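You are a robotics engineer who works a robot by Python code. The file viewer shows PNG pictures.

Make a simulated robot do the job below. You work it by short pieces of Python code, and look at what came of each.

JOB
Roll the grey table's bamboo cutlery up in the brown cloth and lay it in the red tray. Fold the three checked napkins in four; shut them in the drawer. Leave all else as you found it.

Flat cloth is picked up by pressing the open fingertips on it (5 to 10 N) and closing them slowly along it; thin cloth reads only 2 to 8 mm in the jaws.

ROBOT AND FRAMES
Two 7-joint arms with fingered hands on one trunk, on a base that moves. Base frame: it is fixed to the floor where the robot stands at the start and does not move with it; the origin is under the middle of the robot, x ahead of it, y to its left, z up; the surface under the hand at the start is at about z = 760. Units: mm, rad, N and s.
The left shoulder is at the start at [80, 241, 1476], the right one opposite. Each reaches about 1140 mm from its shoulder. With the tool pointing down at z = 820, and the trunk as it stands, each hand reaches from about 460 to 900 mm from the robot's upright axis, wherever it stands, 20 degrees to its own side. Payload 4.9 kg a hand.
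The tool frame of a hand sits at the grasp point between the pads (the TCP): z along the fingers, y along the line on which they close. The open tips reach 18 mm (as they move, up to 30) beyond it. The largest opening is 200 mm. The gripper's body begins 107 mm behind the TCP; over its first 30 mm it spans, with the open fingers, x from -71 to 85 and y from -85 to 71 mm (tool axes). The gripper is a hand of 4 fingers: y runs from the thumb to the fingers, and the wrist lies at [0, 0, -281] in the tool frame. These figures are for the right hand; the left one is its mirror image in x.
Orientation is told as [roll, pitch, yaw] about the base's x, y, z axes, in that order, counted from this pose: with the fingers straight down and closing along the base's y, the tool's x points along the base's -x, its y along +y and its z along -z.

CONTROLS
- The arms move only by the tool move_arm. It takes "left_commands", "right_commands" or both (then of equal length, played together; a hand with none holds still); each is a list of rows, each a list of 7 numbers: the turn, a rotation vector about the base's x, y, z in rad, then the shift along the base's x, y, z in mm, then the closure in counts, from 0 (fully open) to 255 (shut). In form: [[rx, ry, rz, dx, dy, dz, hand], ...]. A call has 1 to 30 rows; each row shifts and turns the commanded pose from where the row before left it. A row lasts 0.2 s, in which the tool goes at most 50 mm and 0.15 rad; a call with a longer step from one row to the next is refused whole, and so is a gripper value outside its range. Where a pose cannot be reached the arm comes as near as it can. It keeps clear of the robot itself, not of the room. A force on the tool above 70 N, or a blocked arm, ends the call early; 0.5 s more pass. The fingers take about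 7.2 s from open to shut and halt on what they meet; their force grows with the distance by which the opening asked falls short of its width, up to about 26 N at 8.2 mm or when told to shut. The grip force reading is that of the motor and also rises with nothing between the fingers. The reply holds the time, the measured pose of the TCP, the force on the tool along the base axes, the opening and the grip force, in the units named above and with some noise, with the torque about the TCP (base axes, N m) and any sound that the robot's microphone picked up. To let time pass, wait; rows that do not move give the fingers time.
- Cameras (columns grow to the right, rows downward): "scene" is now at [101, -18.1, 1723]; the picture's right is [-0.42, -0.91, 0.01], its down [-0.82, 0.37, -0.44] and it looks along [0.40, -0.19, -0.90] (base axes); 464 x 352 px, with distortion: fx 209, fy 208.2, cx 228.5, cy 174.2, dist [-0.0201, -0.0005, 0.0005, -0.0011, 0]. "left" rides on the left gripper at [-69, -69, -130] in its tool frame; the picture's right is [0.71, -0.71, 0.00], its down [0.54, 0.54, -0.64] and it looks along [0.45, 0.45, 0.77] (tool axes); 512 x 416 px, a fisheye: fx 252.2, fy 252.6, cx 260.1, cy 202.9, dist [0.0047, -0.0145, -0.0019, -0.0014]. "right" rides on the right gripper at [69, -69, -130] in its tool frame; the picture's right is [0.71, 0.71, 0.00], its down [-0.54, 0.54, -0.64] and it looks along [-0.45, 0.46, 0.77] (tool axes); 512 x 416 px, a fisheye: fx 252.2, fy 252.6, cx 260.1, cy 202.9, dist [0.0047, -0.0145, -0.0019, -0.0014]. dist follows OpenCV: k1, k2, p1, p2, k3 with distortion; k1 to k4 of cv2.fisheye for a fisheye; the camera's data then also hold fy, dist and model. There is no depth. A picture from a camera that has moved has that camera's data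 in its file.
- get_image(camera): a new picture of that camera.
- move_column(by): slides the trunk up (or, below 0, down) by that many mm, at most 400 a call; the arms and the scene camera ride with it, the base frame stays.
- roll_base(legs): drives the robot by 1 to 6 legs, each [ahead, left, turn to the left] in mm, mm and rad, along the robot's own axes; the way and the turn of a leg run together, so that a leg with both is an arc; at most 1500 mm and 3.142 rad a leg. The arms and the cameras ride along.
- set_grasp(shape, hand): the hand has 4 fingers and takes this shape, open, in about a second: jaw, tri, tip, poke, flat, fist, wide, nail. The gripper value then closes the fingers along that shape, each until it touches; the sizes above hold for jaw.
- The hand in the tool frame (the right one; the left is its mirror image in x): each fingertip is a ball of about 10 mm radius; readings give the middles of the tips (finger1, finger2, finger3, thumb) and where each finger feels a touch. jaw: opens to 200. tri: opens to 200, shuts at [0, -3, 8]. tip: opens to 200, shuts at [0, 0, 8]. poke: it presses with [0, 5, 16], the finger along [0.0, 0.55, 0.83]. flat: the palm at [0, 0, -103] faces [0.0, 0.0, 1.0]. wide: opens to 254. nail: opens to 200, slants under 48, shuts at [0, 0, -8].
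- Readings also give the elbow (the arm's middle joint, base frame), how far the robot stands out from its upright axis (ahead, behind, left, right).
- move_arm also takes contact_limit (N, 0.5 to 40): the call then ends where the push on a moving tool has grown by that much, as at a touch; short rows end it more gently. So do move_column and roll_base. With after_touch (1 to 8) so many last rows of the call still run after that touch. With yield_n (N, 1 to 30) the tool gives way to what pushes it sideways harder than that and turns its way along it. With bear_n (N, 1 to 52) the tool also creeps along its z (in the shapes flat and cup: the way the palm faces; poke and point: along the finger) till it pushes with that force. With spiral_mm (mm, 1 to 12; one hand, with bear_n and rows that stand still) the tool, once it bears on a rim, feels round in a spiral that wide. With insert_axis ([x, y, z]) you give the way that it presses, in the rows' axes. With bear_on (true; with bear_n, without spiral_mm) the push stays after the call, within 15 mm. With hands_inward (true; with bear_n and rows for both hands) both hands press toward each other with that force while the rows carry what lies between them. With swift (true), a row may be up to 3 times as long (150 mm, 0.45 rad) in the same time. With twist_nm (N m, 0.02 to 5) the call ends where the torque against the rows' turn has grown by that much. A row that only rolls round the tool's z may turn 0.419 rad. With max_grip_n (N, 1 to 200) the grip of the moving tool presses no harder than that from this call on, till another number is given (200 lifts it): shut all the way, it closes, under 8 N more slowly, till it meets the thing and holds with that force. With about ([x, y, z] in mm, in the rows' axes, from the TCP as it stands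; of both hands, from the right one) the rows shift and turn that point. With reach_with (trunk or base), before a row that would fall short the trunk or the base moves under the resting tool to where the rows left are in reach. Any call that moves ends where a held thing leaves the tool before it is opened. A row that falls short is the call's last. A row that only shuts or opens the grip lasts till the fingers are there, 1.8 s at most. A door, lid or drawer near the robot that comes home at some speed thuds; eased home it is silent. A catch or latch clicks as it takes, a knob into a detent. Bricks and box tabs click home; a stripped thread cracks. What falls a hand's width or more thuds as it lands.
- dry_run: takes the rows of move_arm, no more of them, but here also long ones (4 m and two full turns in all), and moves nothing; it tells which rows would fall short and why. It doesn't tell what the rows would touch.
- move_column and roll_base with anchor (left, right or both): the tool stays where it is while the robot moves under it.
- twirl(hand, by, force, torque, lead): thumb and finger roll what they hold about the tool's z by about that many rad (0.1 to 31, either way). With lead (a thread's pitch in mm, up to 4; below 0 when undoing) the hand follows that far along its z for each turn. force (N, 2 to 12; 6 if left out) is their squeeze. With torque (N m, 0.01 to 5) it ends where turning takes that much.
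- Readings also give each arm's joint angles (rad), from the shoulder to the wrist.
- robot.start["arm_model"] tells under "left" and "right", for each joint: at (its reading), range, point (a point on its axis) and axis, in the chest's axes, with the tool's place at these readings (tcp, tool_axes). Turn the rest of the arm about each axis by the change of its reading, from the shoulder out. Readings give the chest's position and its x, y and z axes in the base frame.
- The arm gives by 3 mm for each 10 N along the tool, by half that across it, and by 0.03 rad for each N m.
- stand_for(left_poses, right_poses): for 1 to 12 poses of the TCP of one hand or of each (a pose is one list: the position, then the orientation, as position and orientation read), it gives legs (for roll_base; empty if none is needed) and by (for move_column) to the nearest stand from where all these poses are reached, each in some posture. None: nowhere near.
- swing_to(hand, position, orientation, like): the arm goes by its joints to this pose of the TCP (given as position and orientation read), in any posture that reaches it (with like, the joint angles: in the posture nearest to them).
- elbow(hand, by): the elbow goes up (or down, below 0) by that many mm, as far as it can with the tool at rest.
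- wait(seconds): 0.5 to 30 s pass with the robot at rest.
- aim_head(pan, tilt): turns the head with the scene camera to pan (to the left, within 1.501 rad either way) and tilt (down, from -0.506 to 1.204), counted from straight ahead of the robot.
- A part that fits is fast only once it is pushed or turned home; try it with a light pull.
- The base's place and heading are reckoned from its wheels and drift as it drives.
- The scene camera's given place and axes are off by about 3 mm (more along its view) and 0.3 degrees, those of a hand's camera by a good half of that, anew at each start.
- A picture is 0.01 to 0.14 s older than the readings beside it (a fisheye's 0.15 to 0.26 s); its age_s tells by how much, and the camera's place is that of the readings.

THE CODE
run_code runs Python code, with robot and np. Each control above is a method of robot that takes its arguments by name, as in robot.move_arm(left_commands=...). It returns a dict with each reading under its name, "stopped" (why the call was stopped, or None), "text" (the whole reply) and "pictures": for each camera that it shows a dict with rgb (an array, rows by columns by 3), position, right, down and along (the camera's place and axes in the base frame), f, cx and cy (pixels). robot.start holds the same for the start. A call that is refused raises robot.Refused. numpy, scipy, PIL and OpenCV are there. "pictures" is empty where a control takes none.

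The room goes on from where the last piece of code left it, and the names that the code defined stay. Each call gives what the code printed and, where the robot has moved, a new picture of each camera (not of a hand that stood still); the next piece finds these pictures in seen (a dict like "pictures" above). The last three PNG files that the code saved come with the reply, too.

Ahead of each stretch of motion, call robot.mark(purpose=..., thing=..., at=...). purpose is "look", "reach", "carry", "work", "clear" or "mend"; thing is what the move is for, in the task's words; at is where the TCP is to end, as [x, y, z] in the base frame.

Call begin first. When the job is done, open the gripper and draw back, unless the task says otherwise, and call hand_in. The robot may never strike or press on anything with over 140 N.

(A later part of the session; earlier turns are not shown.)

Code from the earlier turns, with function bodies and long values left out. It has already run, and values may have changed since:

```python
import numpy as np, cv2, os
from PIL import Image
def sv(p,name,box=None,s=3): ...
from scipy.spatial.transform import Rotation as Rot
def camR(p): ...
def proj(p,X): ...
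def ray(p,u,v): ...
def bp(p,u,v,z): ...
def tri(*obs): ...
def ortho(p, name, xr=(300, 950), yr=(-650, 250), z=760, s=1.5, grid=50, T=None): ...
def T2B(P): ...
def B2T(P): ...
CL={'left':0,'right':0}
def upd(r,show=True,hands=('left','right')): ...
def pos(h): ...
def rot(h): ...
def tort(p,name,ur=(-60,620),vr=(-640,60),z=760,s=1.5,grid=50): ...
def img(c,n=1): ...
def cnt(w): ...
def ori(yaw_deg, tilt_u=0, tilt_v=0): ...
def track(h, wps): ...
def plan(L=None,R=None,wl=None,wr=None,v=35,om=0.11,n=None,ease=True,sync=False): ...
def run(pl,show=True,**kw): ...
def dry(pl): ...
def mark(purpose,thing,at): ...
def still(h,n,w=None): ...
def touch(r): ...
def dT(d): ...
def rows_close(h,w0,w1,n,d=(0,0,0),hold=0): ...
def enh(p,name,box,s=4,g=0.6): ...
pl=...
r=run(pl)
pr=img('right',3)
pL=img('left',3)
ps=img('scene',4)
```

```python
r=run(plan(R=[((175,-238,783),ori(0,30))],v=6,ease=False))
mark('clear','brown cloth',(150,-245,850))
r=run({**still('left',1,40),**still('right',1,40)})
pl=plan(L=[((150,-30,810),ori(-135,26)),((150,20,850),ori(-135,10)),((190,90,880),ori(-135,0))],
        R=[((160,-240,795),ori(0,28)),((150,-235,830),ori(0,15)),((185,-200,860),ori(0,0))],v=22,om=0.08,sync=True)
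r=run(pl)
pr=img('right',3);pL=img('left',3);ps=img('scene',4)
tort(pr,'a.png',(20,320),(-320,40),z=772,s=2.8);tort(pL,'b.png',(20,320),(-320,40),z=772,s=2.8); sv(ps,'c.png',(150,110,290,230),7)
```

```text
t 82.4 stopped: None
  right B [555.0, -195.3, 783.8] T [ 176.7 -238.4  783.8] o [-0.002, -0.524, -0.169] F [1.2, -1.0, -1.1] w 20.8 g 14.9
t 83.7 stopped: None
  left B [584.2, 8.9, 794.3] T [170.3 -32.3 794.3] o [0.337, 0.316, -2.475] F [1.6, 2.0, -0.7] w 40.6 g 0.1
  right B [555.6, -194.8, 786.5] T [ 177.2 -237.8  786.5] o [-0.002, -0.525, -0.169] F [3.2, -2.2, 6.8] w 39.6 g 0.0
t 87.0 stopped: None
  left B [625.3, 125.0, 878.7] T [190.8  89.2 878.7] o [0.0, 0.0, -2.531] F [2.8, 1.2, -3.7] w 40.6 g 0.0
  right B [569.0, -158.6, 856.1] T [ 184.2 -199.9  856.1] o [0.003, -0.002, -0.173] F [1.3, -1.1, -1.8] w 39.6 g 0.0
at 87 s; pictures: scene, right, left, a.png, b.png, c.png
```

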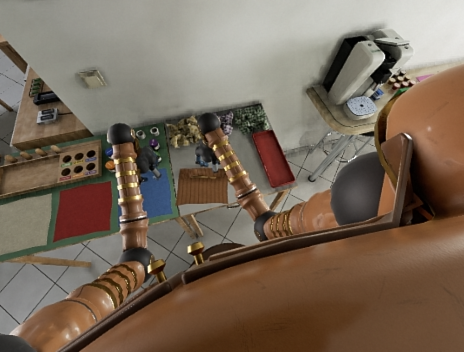

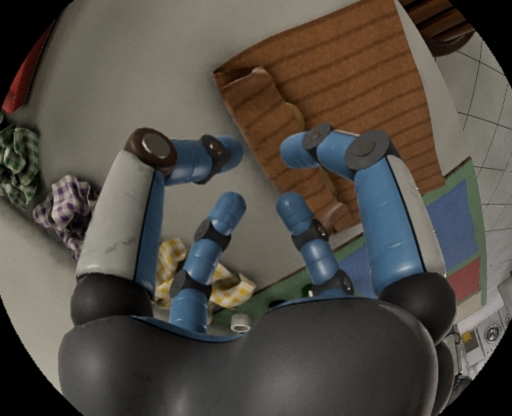

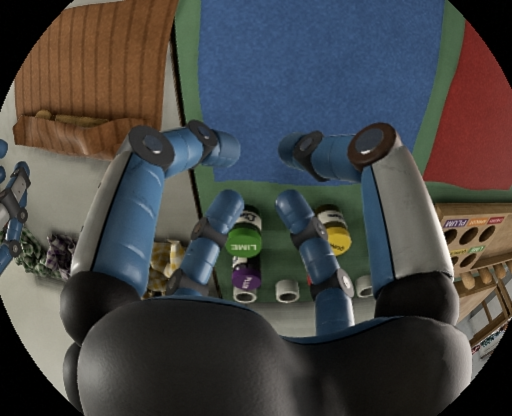

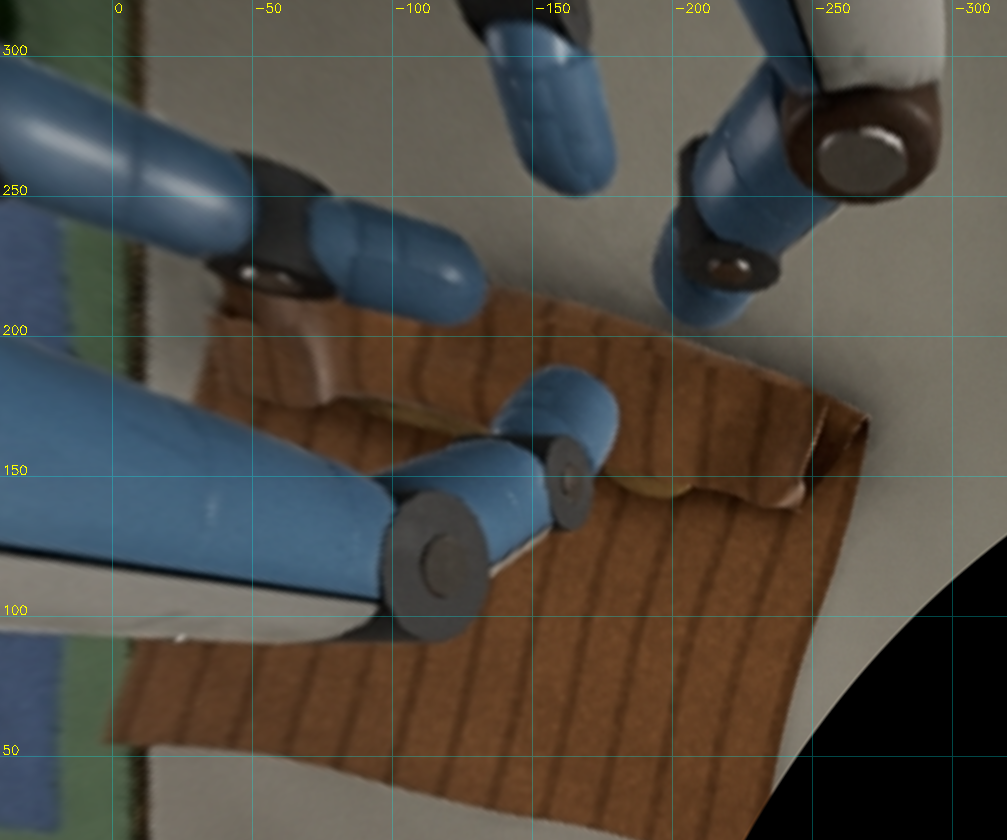

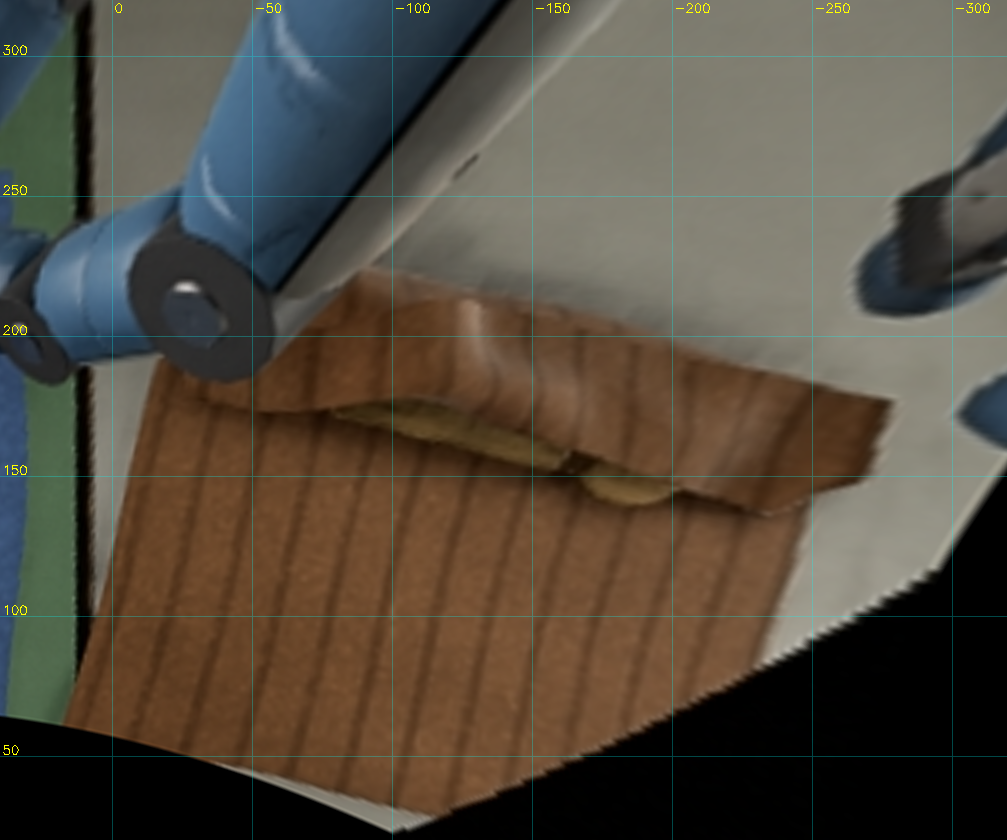

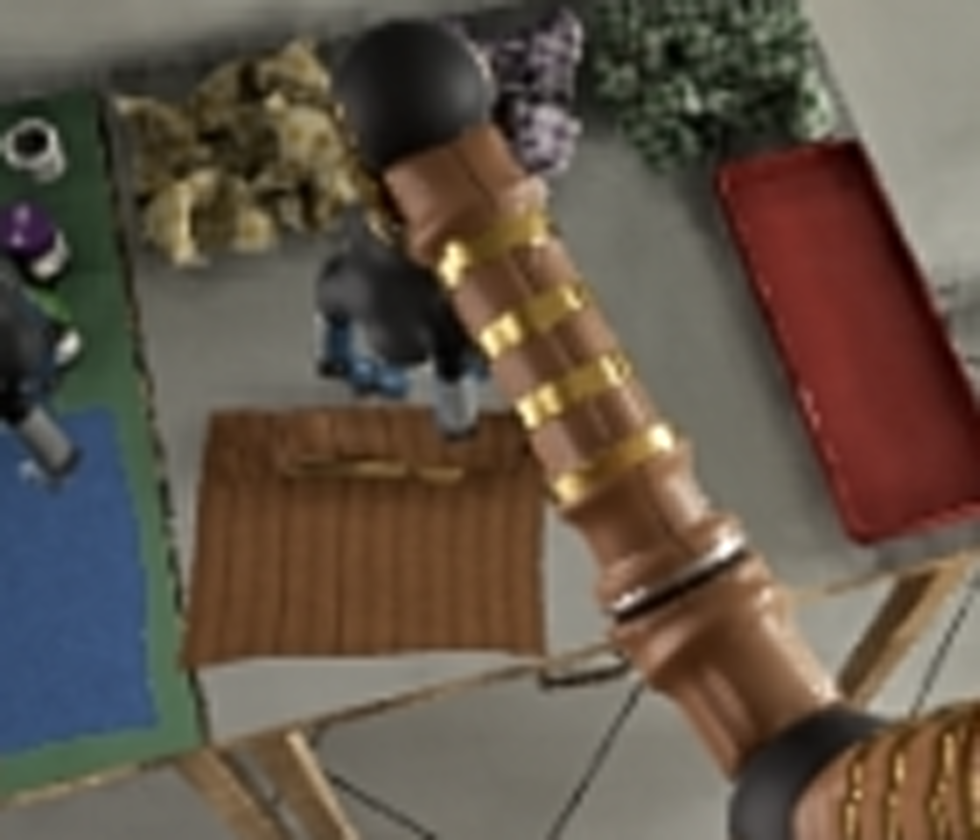

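```python
pr=img('right',8);pL=img('left',8)
enh(pr,'a.png',(200,40,380,250),6,0.8); enh(pL,'b.png',(0,80,190,180),7,0.8)
```

```text
at 87 s; pictures: a.png, b.png
```

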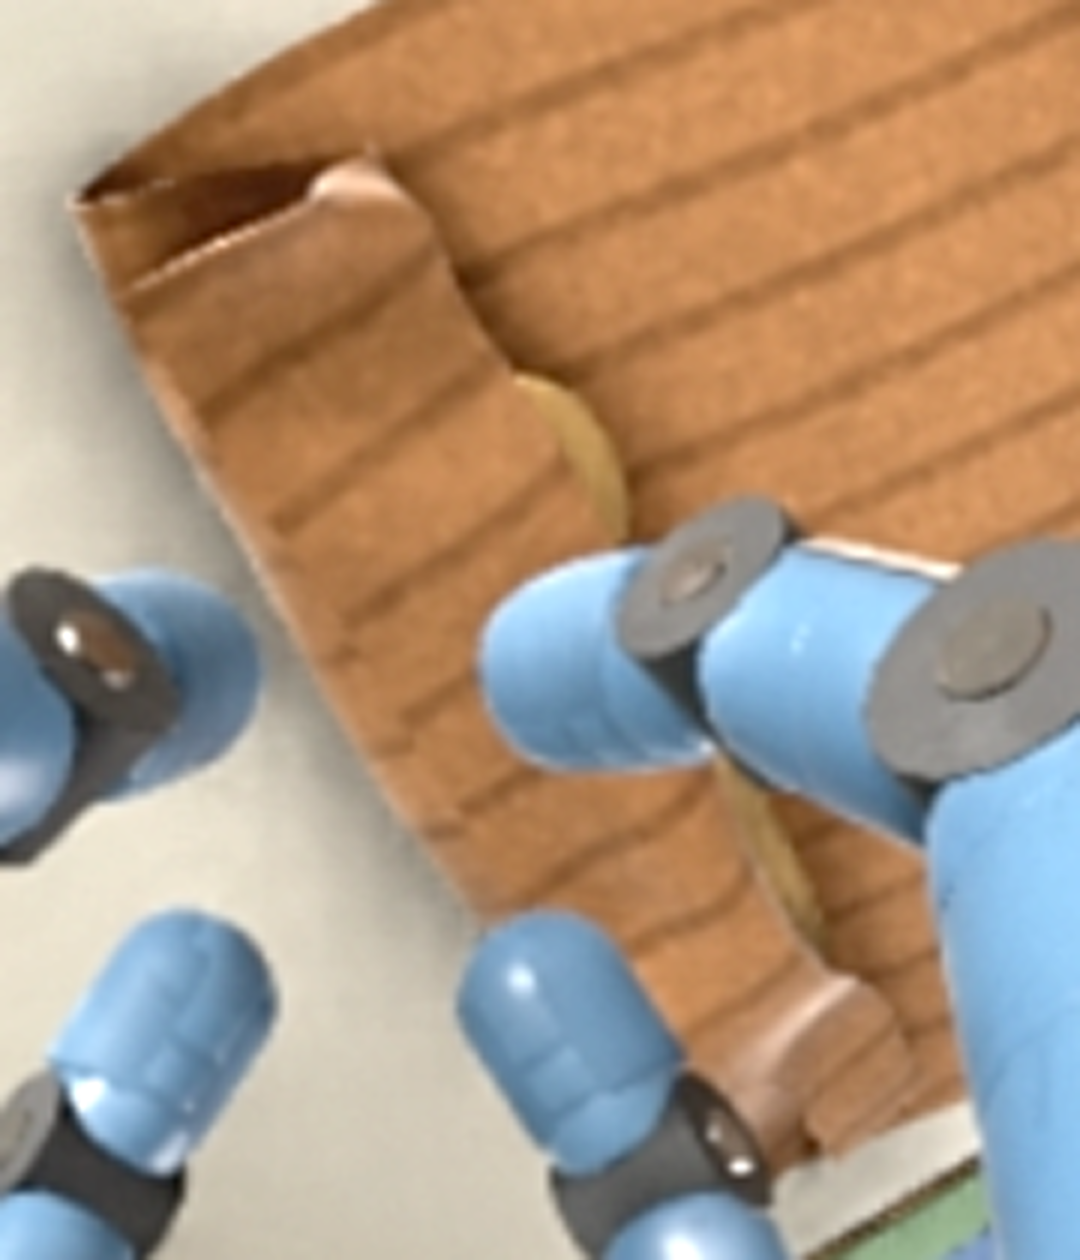

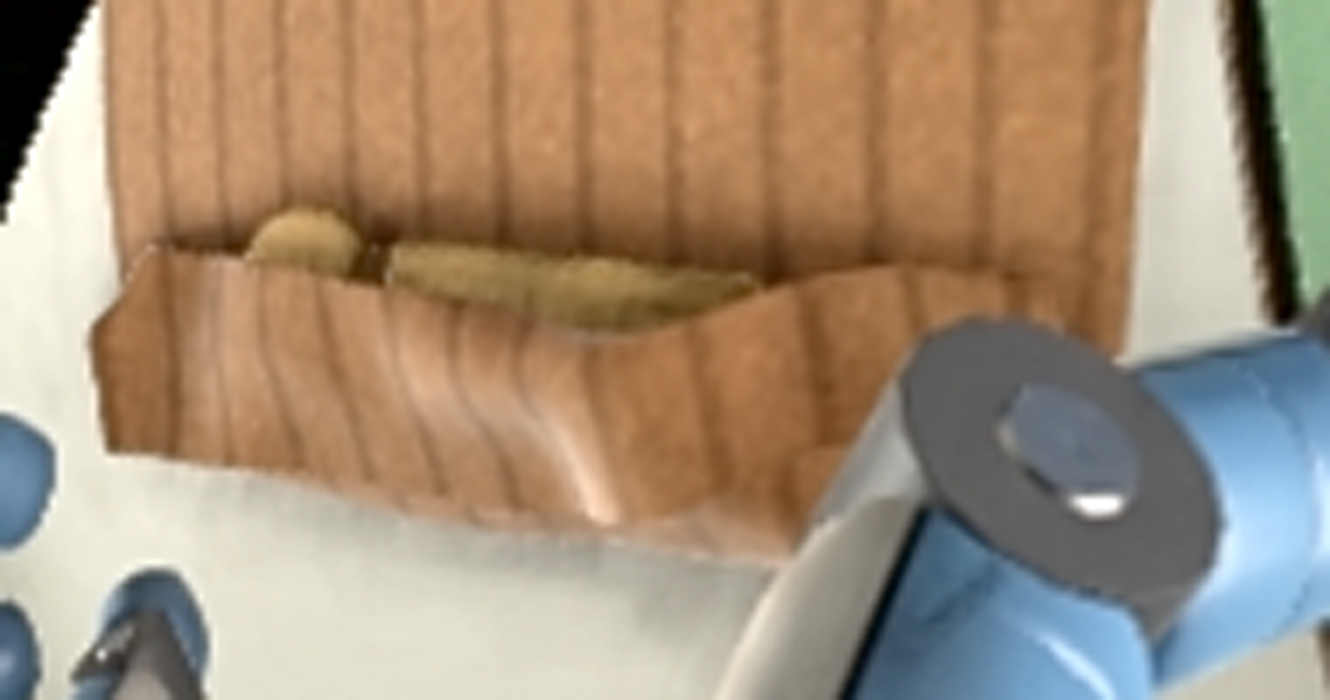

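```python
print(B2T(pr['position']),B2T(pL['position']))
def tt(*obs):
    X,e=tri(*obs); return B2T(X).round(1),np.round(e,1)
def R_(x,y): return (pr,200+x/6,40+y/6)
def L_(x,y): return (pL,x/7,80+y/7)
print('hem R corner',tt(R_(125,292),L_(108,448)))
print('hem R front top',tt(R_(315,192),L_(92,335)))
print('hem R front low',tt(R_(365,150),L_(155,245)))
print('bowl tip',tt(R_(515,372),L_(245,258)))
print('handle end',tt(R_(825,930),L_(765,283)))
print('L hem corner',tt(R_(810,1135),L_(795,452)))
print('rear fold R', B2T(bp(*R_(78,203),764)))
# cloth frame
CA=np.radians(-13)
def C2T(P,o=np.array([190.,-140,0]),a=None):
    a=CA if a is None else a
    return np.asarray(P,float)@Rot.from_euler('z',a).as_matrix().T+o
ims=[]
for z in (765,775,785,795):
    a=ortho(pr,None,(-60,60),(-150,150),z,2.2,20,T=lambda P:T2B(C2T(P)))
    b=ortho(pL,None,(-60,60),(-150,150),z,2.2,20,T=lambda P:T2B(C2T(P)))
    ims.append(np.hstack([a,b]))
Image.fromarray(np.vstack(ims)).save('a.png')
```

```text
[ 115.2438793  -269.68779781  985.        ] [  93.71559252   89.36603224 1008.1       ]
hem R corner (array([ 172.4, -255.9,  785.2]), array([0.2, 0.2]))
hem R front top (array([ 146.5, -247.1,  784.8]), array([1., 1.]))
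hem R front low (array([ 139.2, -244.1,  762.6]), array([0.2, 0.2]))
bowl tip (array([ 147. , -205.8,  768.9]), array([0.3, 0.3]))
handle end (array([176.1, -82.3, 764.2]), array([0.2, 0.2]))
L hem corner (array([196.4, -66.3, 792.1]), array([1.6, 1.6]))
rear fold R [ 173.04243824 -268.69881196  764.        ]
at 87 s; pictures: a.png
```

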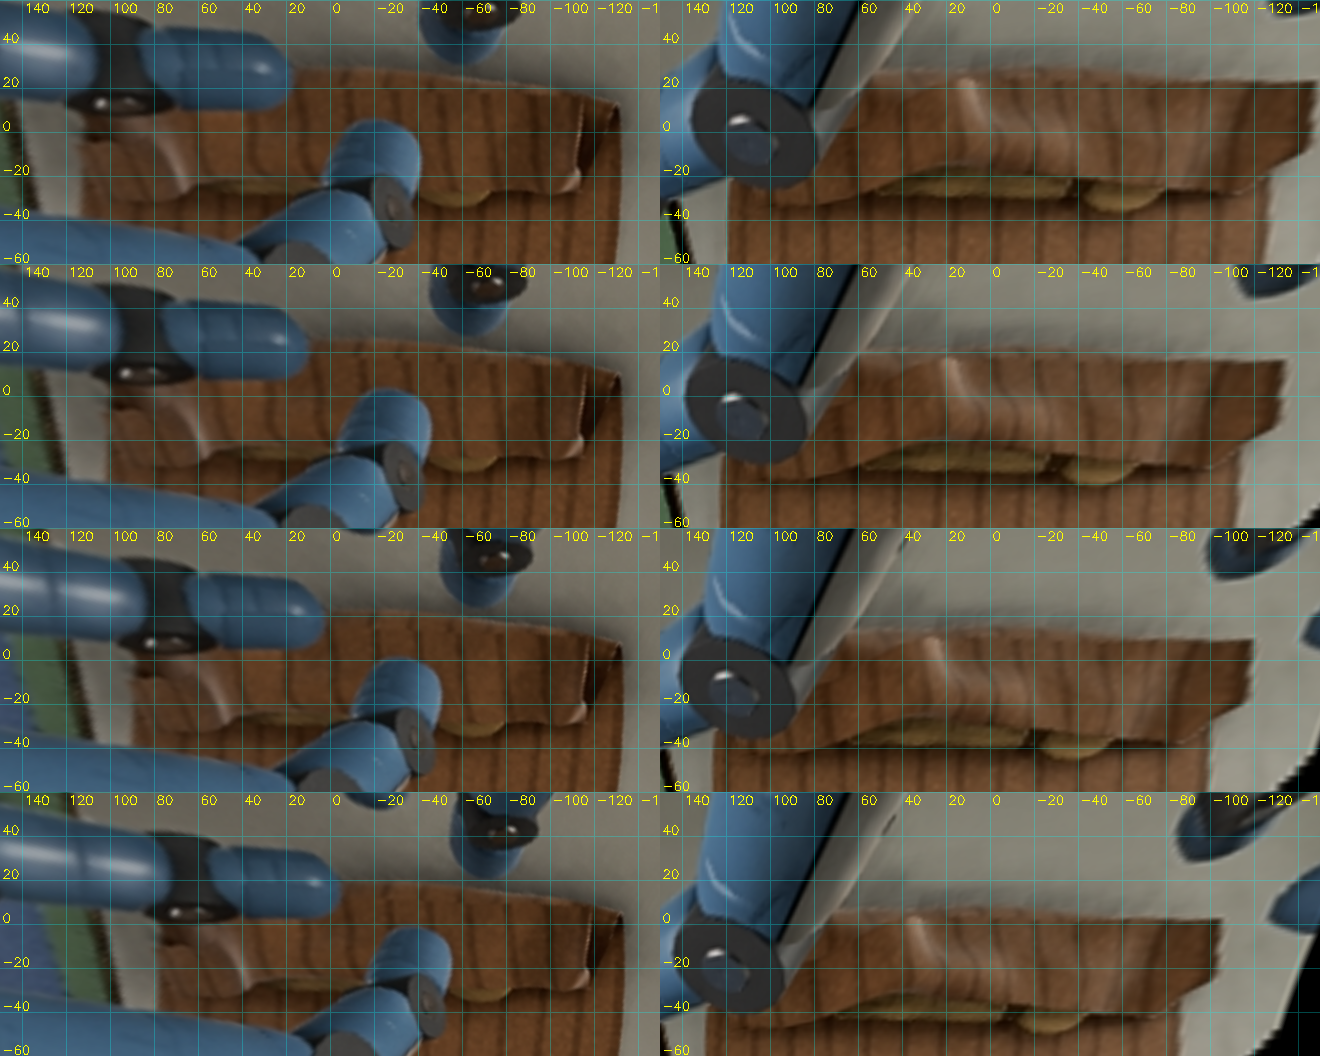

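```python
pr0,pL0=pr,pL
mark('reach','brown cloth, folded-back edge',C2T((-8,-10,825)))
pl=plan(R=[(C2T((-8,-10,828)),ori(-58))],wr=130,n=16)
r=run(pl)
pr=img('right',6)
ims=[]
for z in (770,780,790,800):
    a=ortho(pr,None,(-60,60),(-150,150),z,2.2,20,T=lambda P:T2B(C2T(P)))
    b=ortho(pL,None,(-60,60),(-150,150),z,2.2,20,T=lambda P:T2B(C2T(P)))
    ims.append(np.hstack([a,b]))
Image.fromarray(np.vstack(ims)).save('a.png')
enh(pr,'b.png',(110,90,420,220),4,0.8)
```

```text
t 90.6 stopped: None
  right B [572.9, -105.7, 827.2] T [ 178.9 -147.1  827.2] o [-0.005, 0.003, -1.185] F [0.7, -2.9, -2.4] w 130.3 g 0.1
at 91 s; pictures: scene, right, a.png, b.png
```

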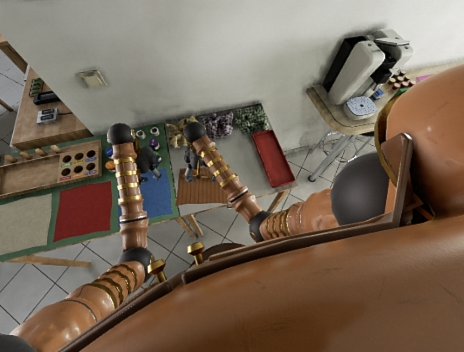

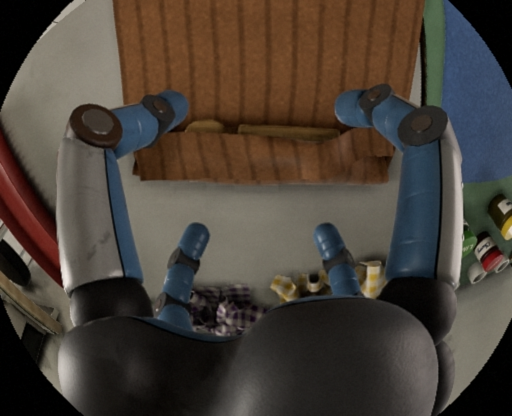

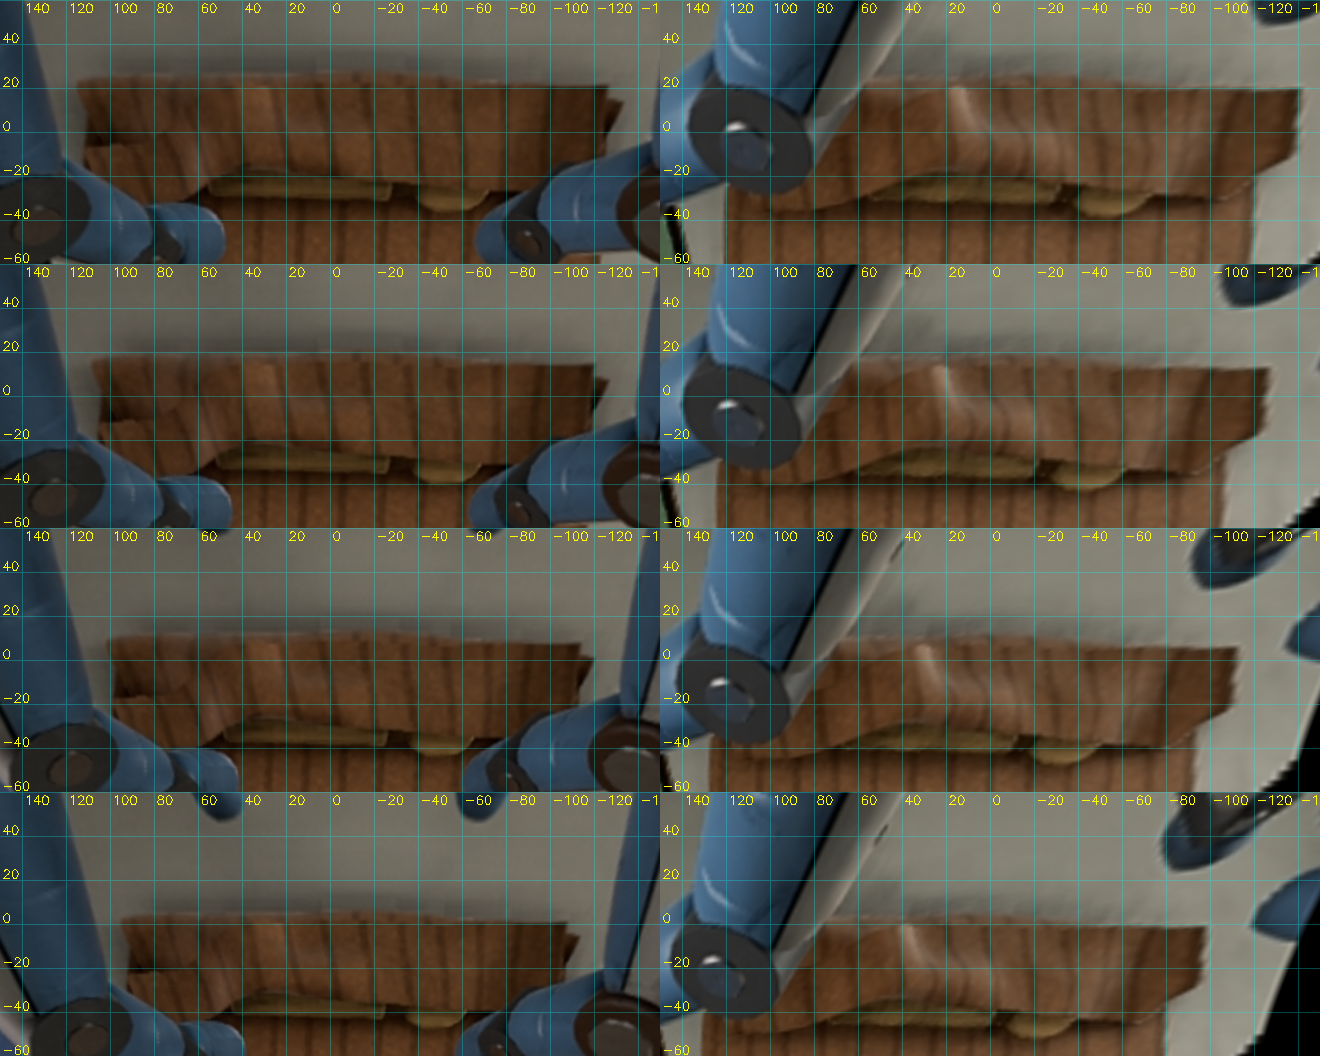

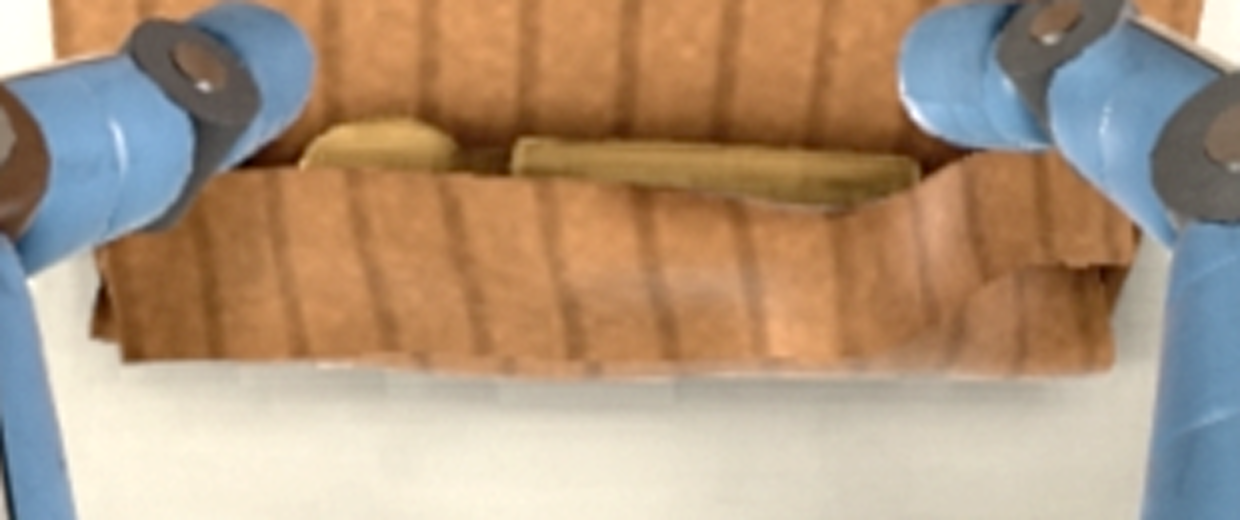

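```python
r=run(plan(R=[(C2T((-49,-26,812)),ori(-58)),(C2T((-50,-27,805)),ori(-58))],v=14))
r=run(still('right',10),bear_n=1.5); touch(r); print(r['right_mean force'],r['right_moment'],r['right_fingertips'])
pr=img('right',4);pL=img('left',4)
enh(pr,'a.png',(110,110,420,280),4,0.8); enh(pL,'b.png',(0,60,190,180),6,0.8)
```

```text
t 92.4 stopped: None
  right B [528.2, -106.5, 805.1] T [ 135.  -155.6  805.1] o [0.002, -0.005, -1.183] F [1.9, -0.2, -0.5] w 130.7 g 0.0
t 94.9 stopped: None
  right B [528.3, -105.9, 798.1] T [ 135.  -155.   798.1] o [0.002, -0.005, -1.183] F [0.4, -0.8, -0.3] w 130.7 g 0.0
[]
[1.02, -0.4, -0.65] [0.21, 0.22, -0.07] [[73.7, 0.3, 8.9], [-0.2, 75.0, 8.0], [-75.0, -0.8, 8.4], [0.1, -74.9, 9.5]]
at 95 s; pictures: scene, right, a.png, b.png
```

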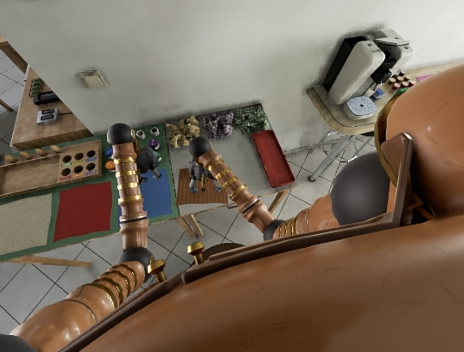

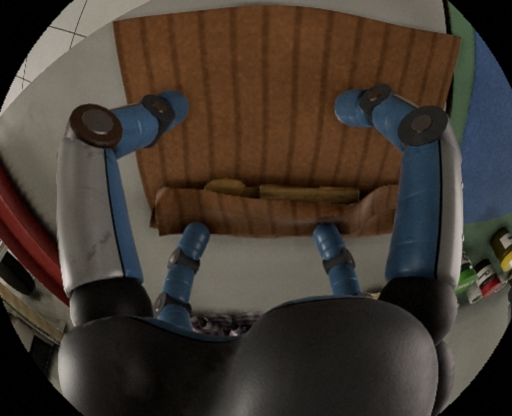

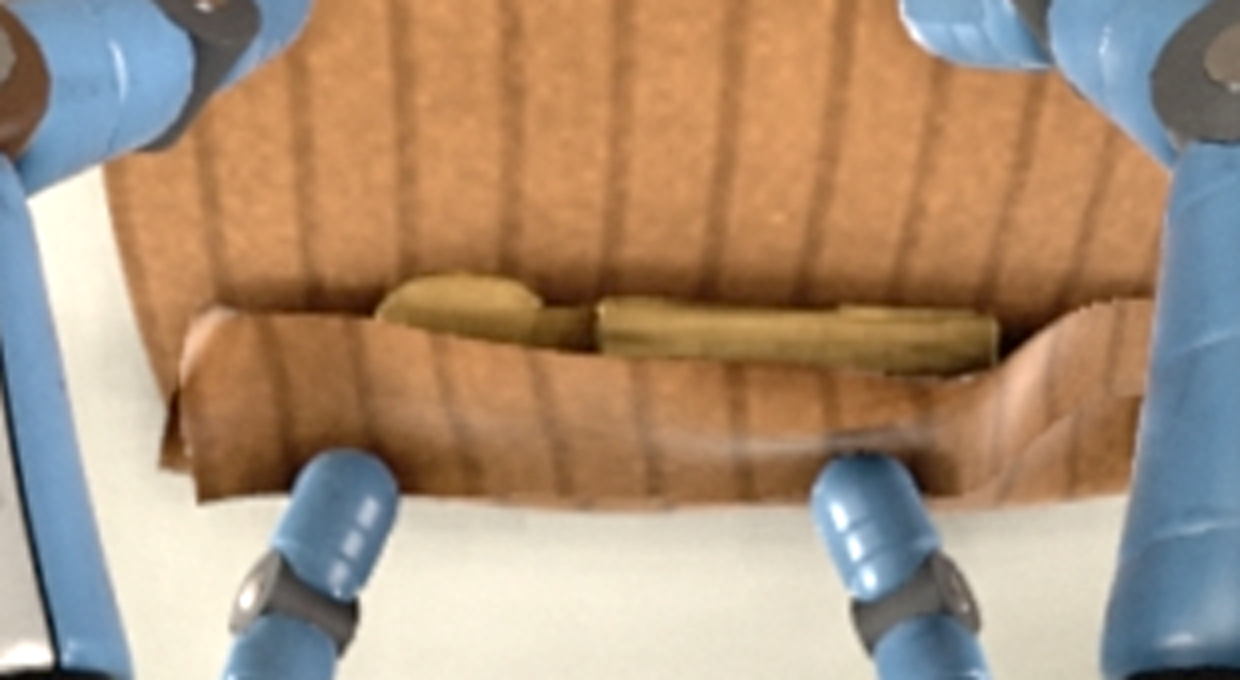

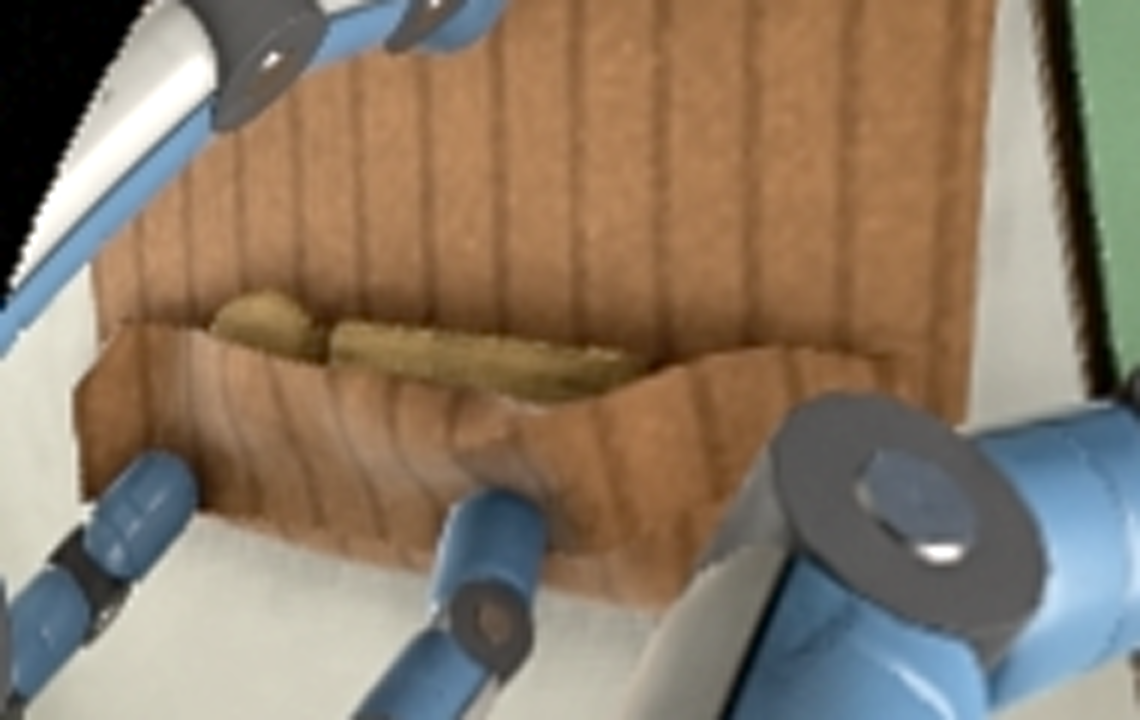

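```python
def dC(d): return dT(Rot.from_euler('z',CA).apply(np.array(d,float)))
mark('work','brown cloth: stroke the edge forward over the cutlery',C2T((-75,-27,796)))
c=CL['right']
rows=[[0,0,0]+dC((0,0,-1))+[c]]*2+[[0,0,0]+dC((-3,0,-0.1))+[c]]*8
r=run({'right_commands':rows},contact_limit=6); touch(r); print(r['right_moment'])
pr=img('right',4);pL=img('left',4)
enh(pr,'a.png',(110,110,420,280),4,0.8); enh(pL,'b.png',(0,60,190,180),6,0.8)
```

```text
t 97.4 stopped: None
  right B [505.9, -96.7, 795.3] T [ 111.3 -149.8  795.3] o [0.002, -0.005, -1.183] F [0.9, -1.6, -0.7] w 130.7 g 0.1
[]
[0.43, 0.35, -0.12]
at 98 s; pictures: scene, right, a.png, b.png
```

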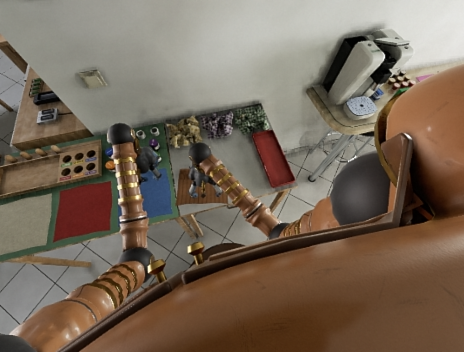

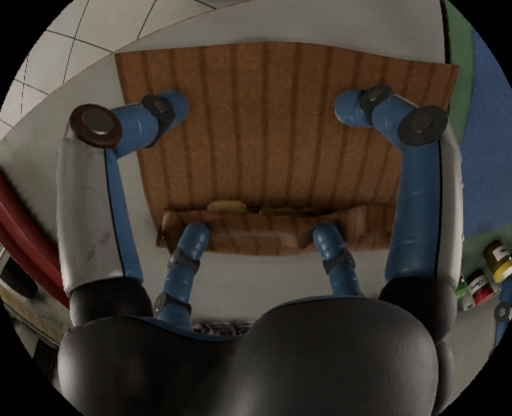

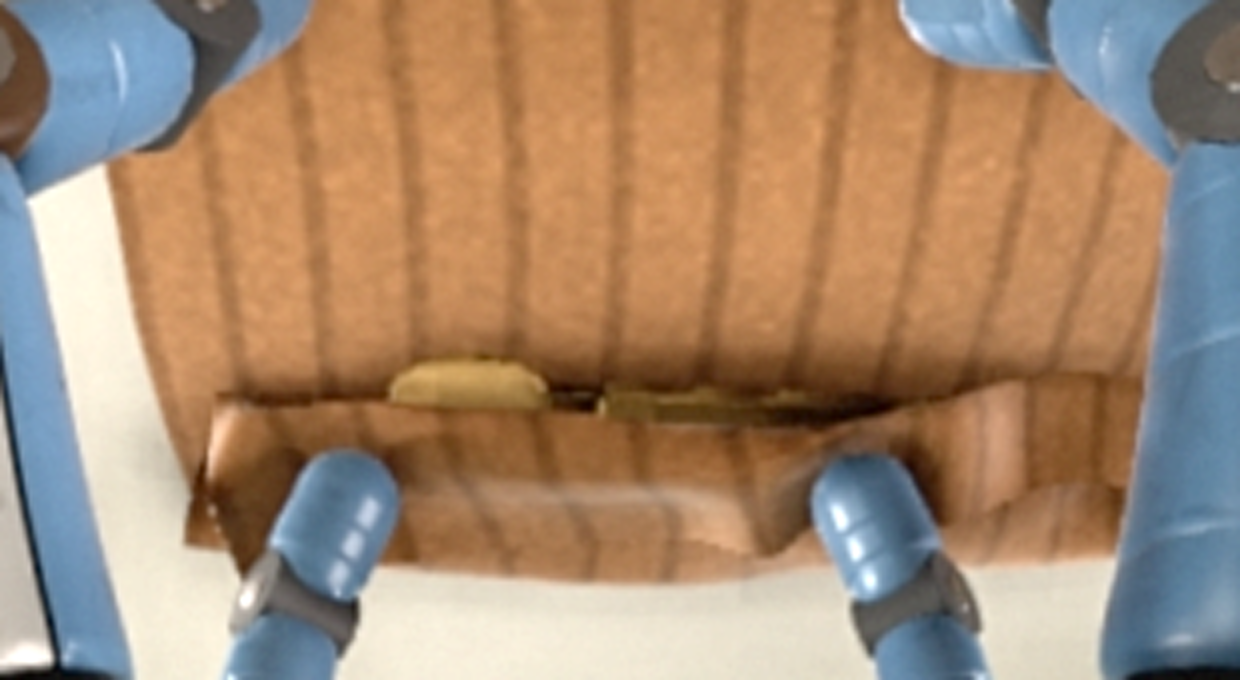

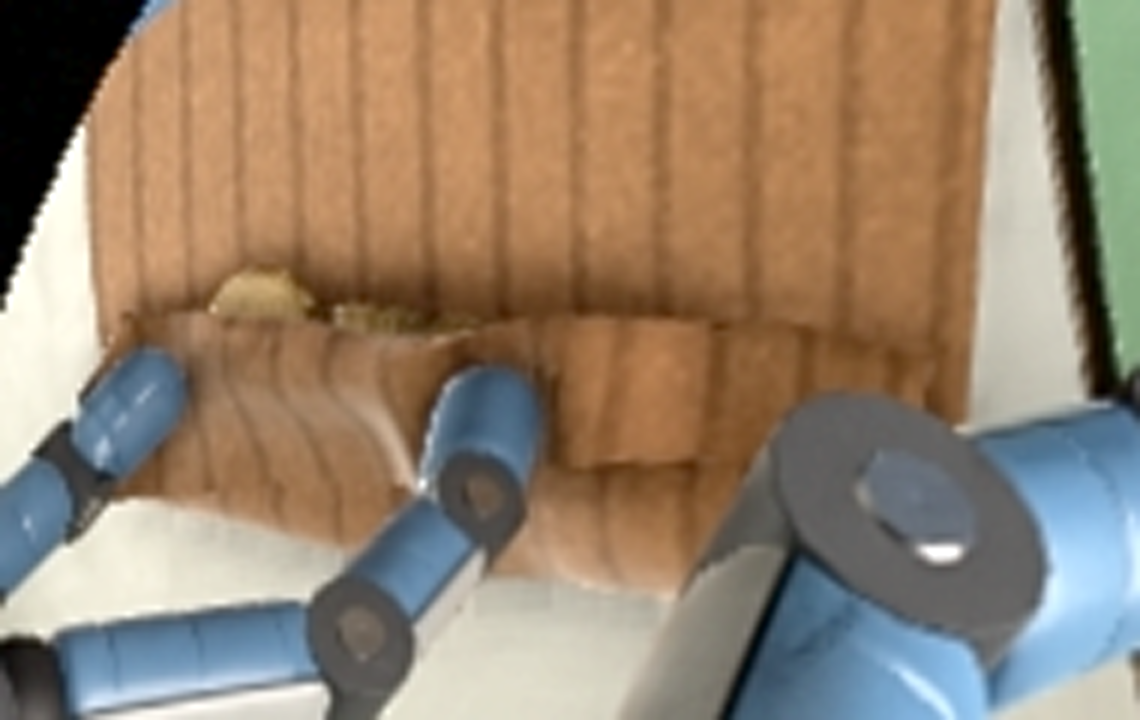

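```python
rows=[[0,0,0]+dC((-2,0,-0.8))+[c]]*5+[[0,0,0]+dC((-2.5,0,-1.4))+[c]]*5+[[0,0,0]+dC((-3,0,-0.3))+[c]]*3
r=run({'right_commands':rows},contact_limit=6); touch(r); print(r['right_moment'])
pr=img('right',4);pL=img('left',4)
enh(pr,'a.png',(110,130,420,300),4,0.8); enh(pL,'b.png',(0,60,190,180),6,0.8)
```

```text
t 100.6 stopped: None
  right B [476.9, -83.9, 783.3] T [  80.6 -142.2  783.3] o [0.002, -0.005, -1.183] F [0.9, -0.7, -1.0] w 130.7 g 0.0
[]
[0.29, 0.25, -0.14]
at 101 s; pictures: scene, right, a.png, b.png
```

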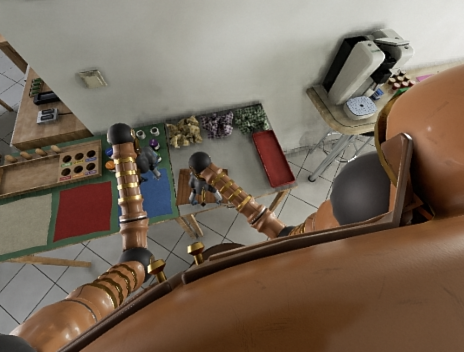

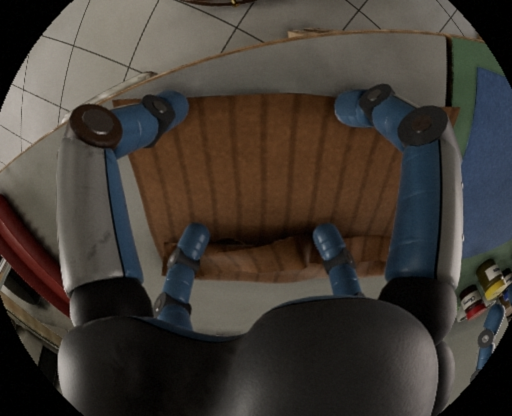

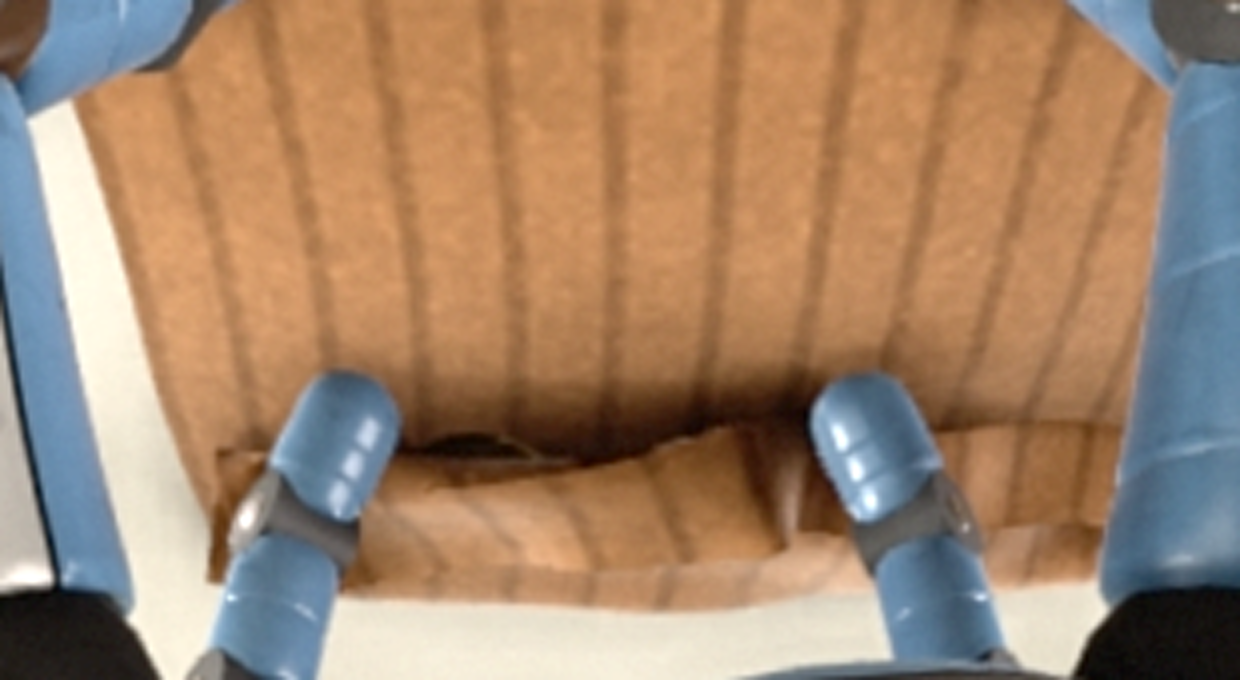

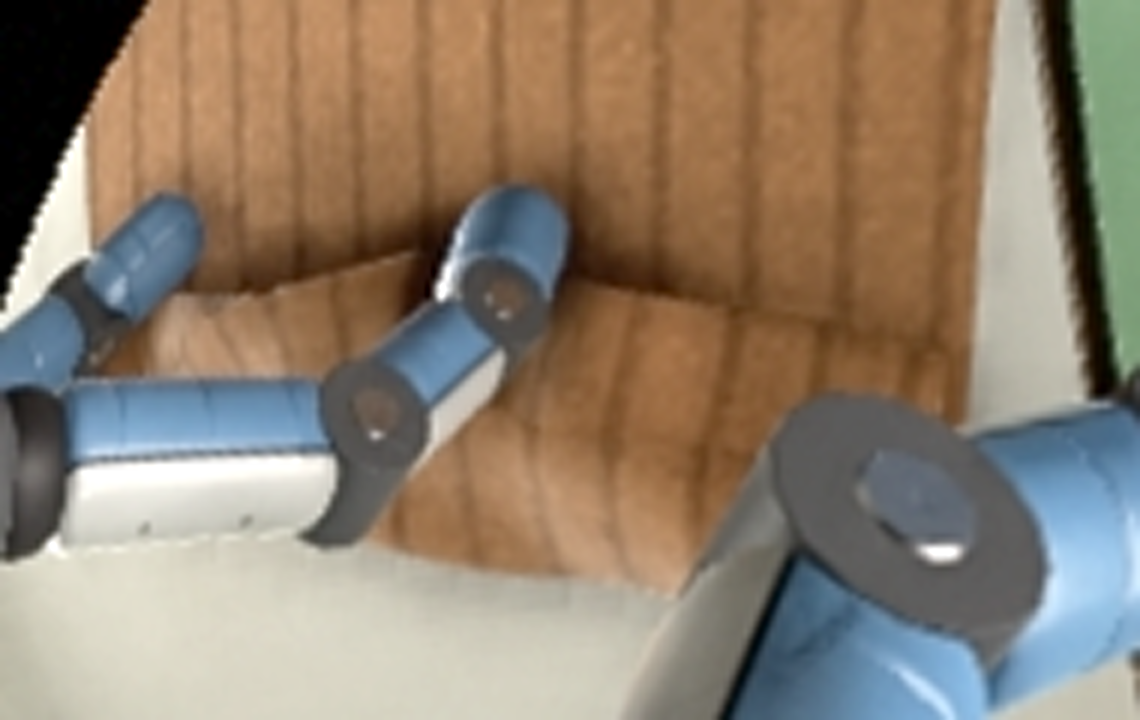

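```python
mark('clear','brown cloth',C2T((-70,-40,835)))
r=run(plan(R=[(C2T((-107,-27,805)),None),(C2T((-70,-40,838)),None)],v=18))
pr=img('right',6);pL=img('left',6)
ims=[]
for z in (765,775,785):
    a=ortho(pr,None,(-70,50),(-150,150),z,2.2,20,T=lambda P:T2B(C2T(P)))
    b=ortho(pL,None,(-70,50),(-150,150),z,2.2,20,T=lambda P:T2B(C2T(P)))
    ims.append(np.hstack([a,b]))
Image.fromarray(np.vstack(ims)).save('c.png')
enh(pr,'a.png',(130,130,440,280),4,0.8); enh(pL,'b.png',(0,60,190,180),6,0.8)
```

```text
t 102.4 stopped: None
  right B [505.0, -110.4, 837.8] T [ 112.8 -163.4  837.8] o [0.002, -0.003, -1.183] F [1.1, -0.1, -1.4] w 130.7 g 0.2
at 102 s; pictures: scene, right, c.png, a.png, b.png
```

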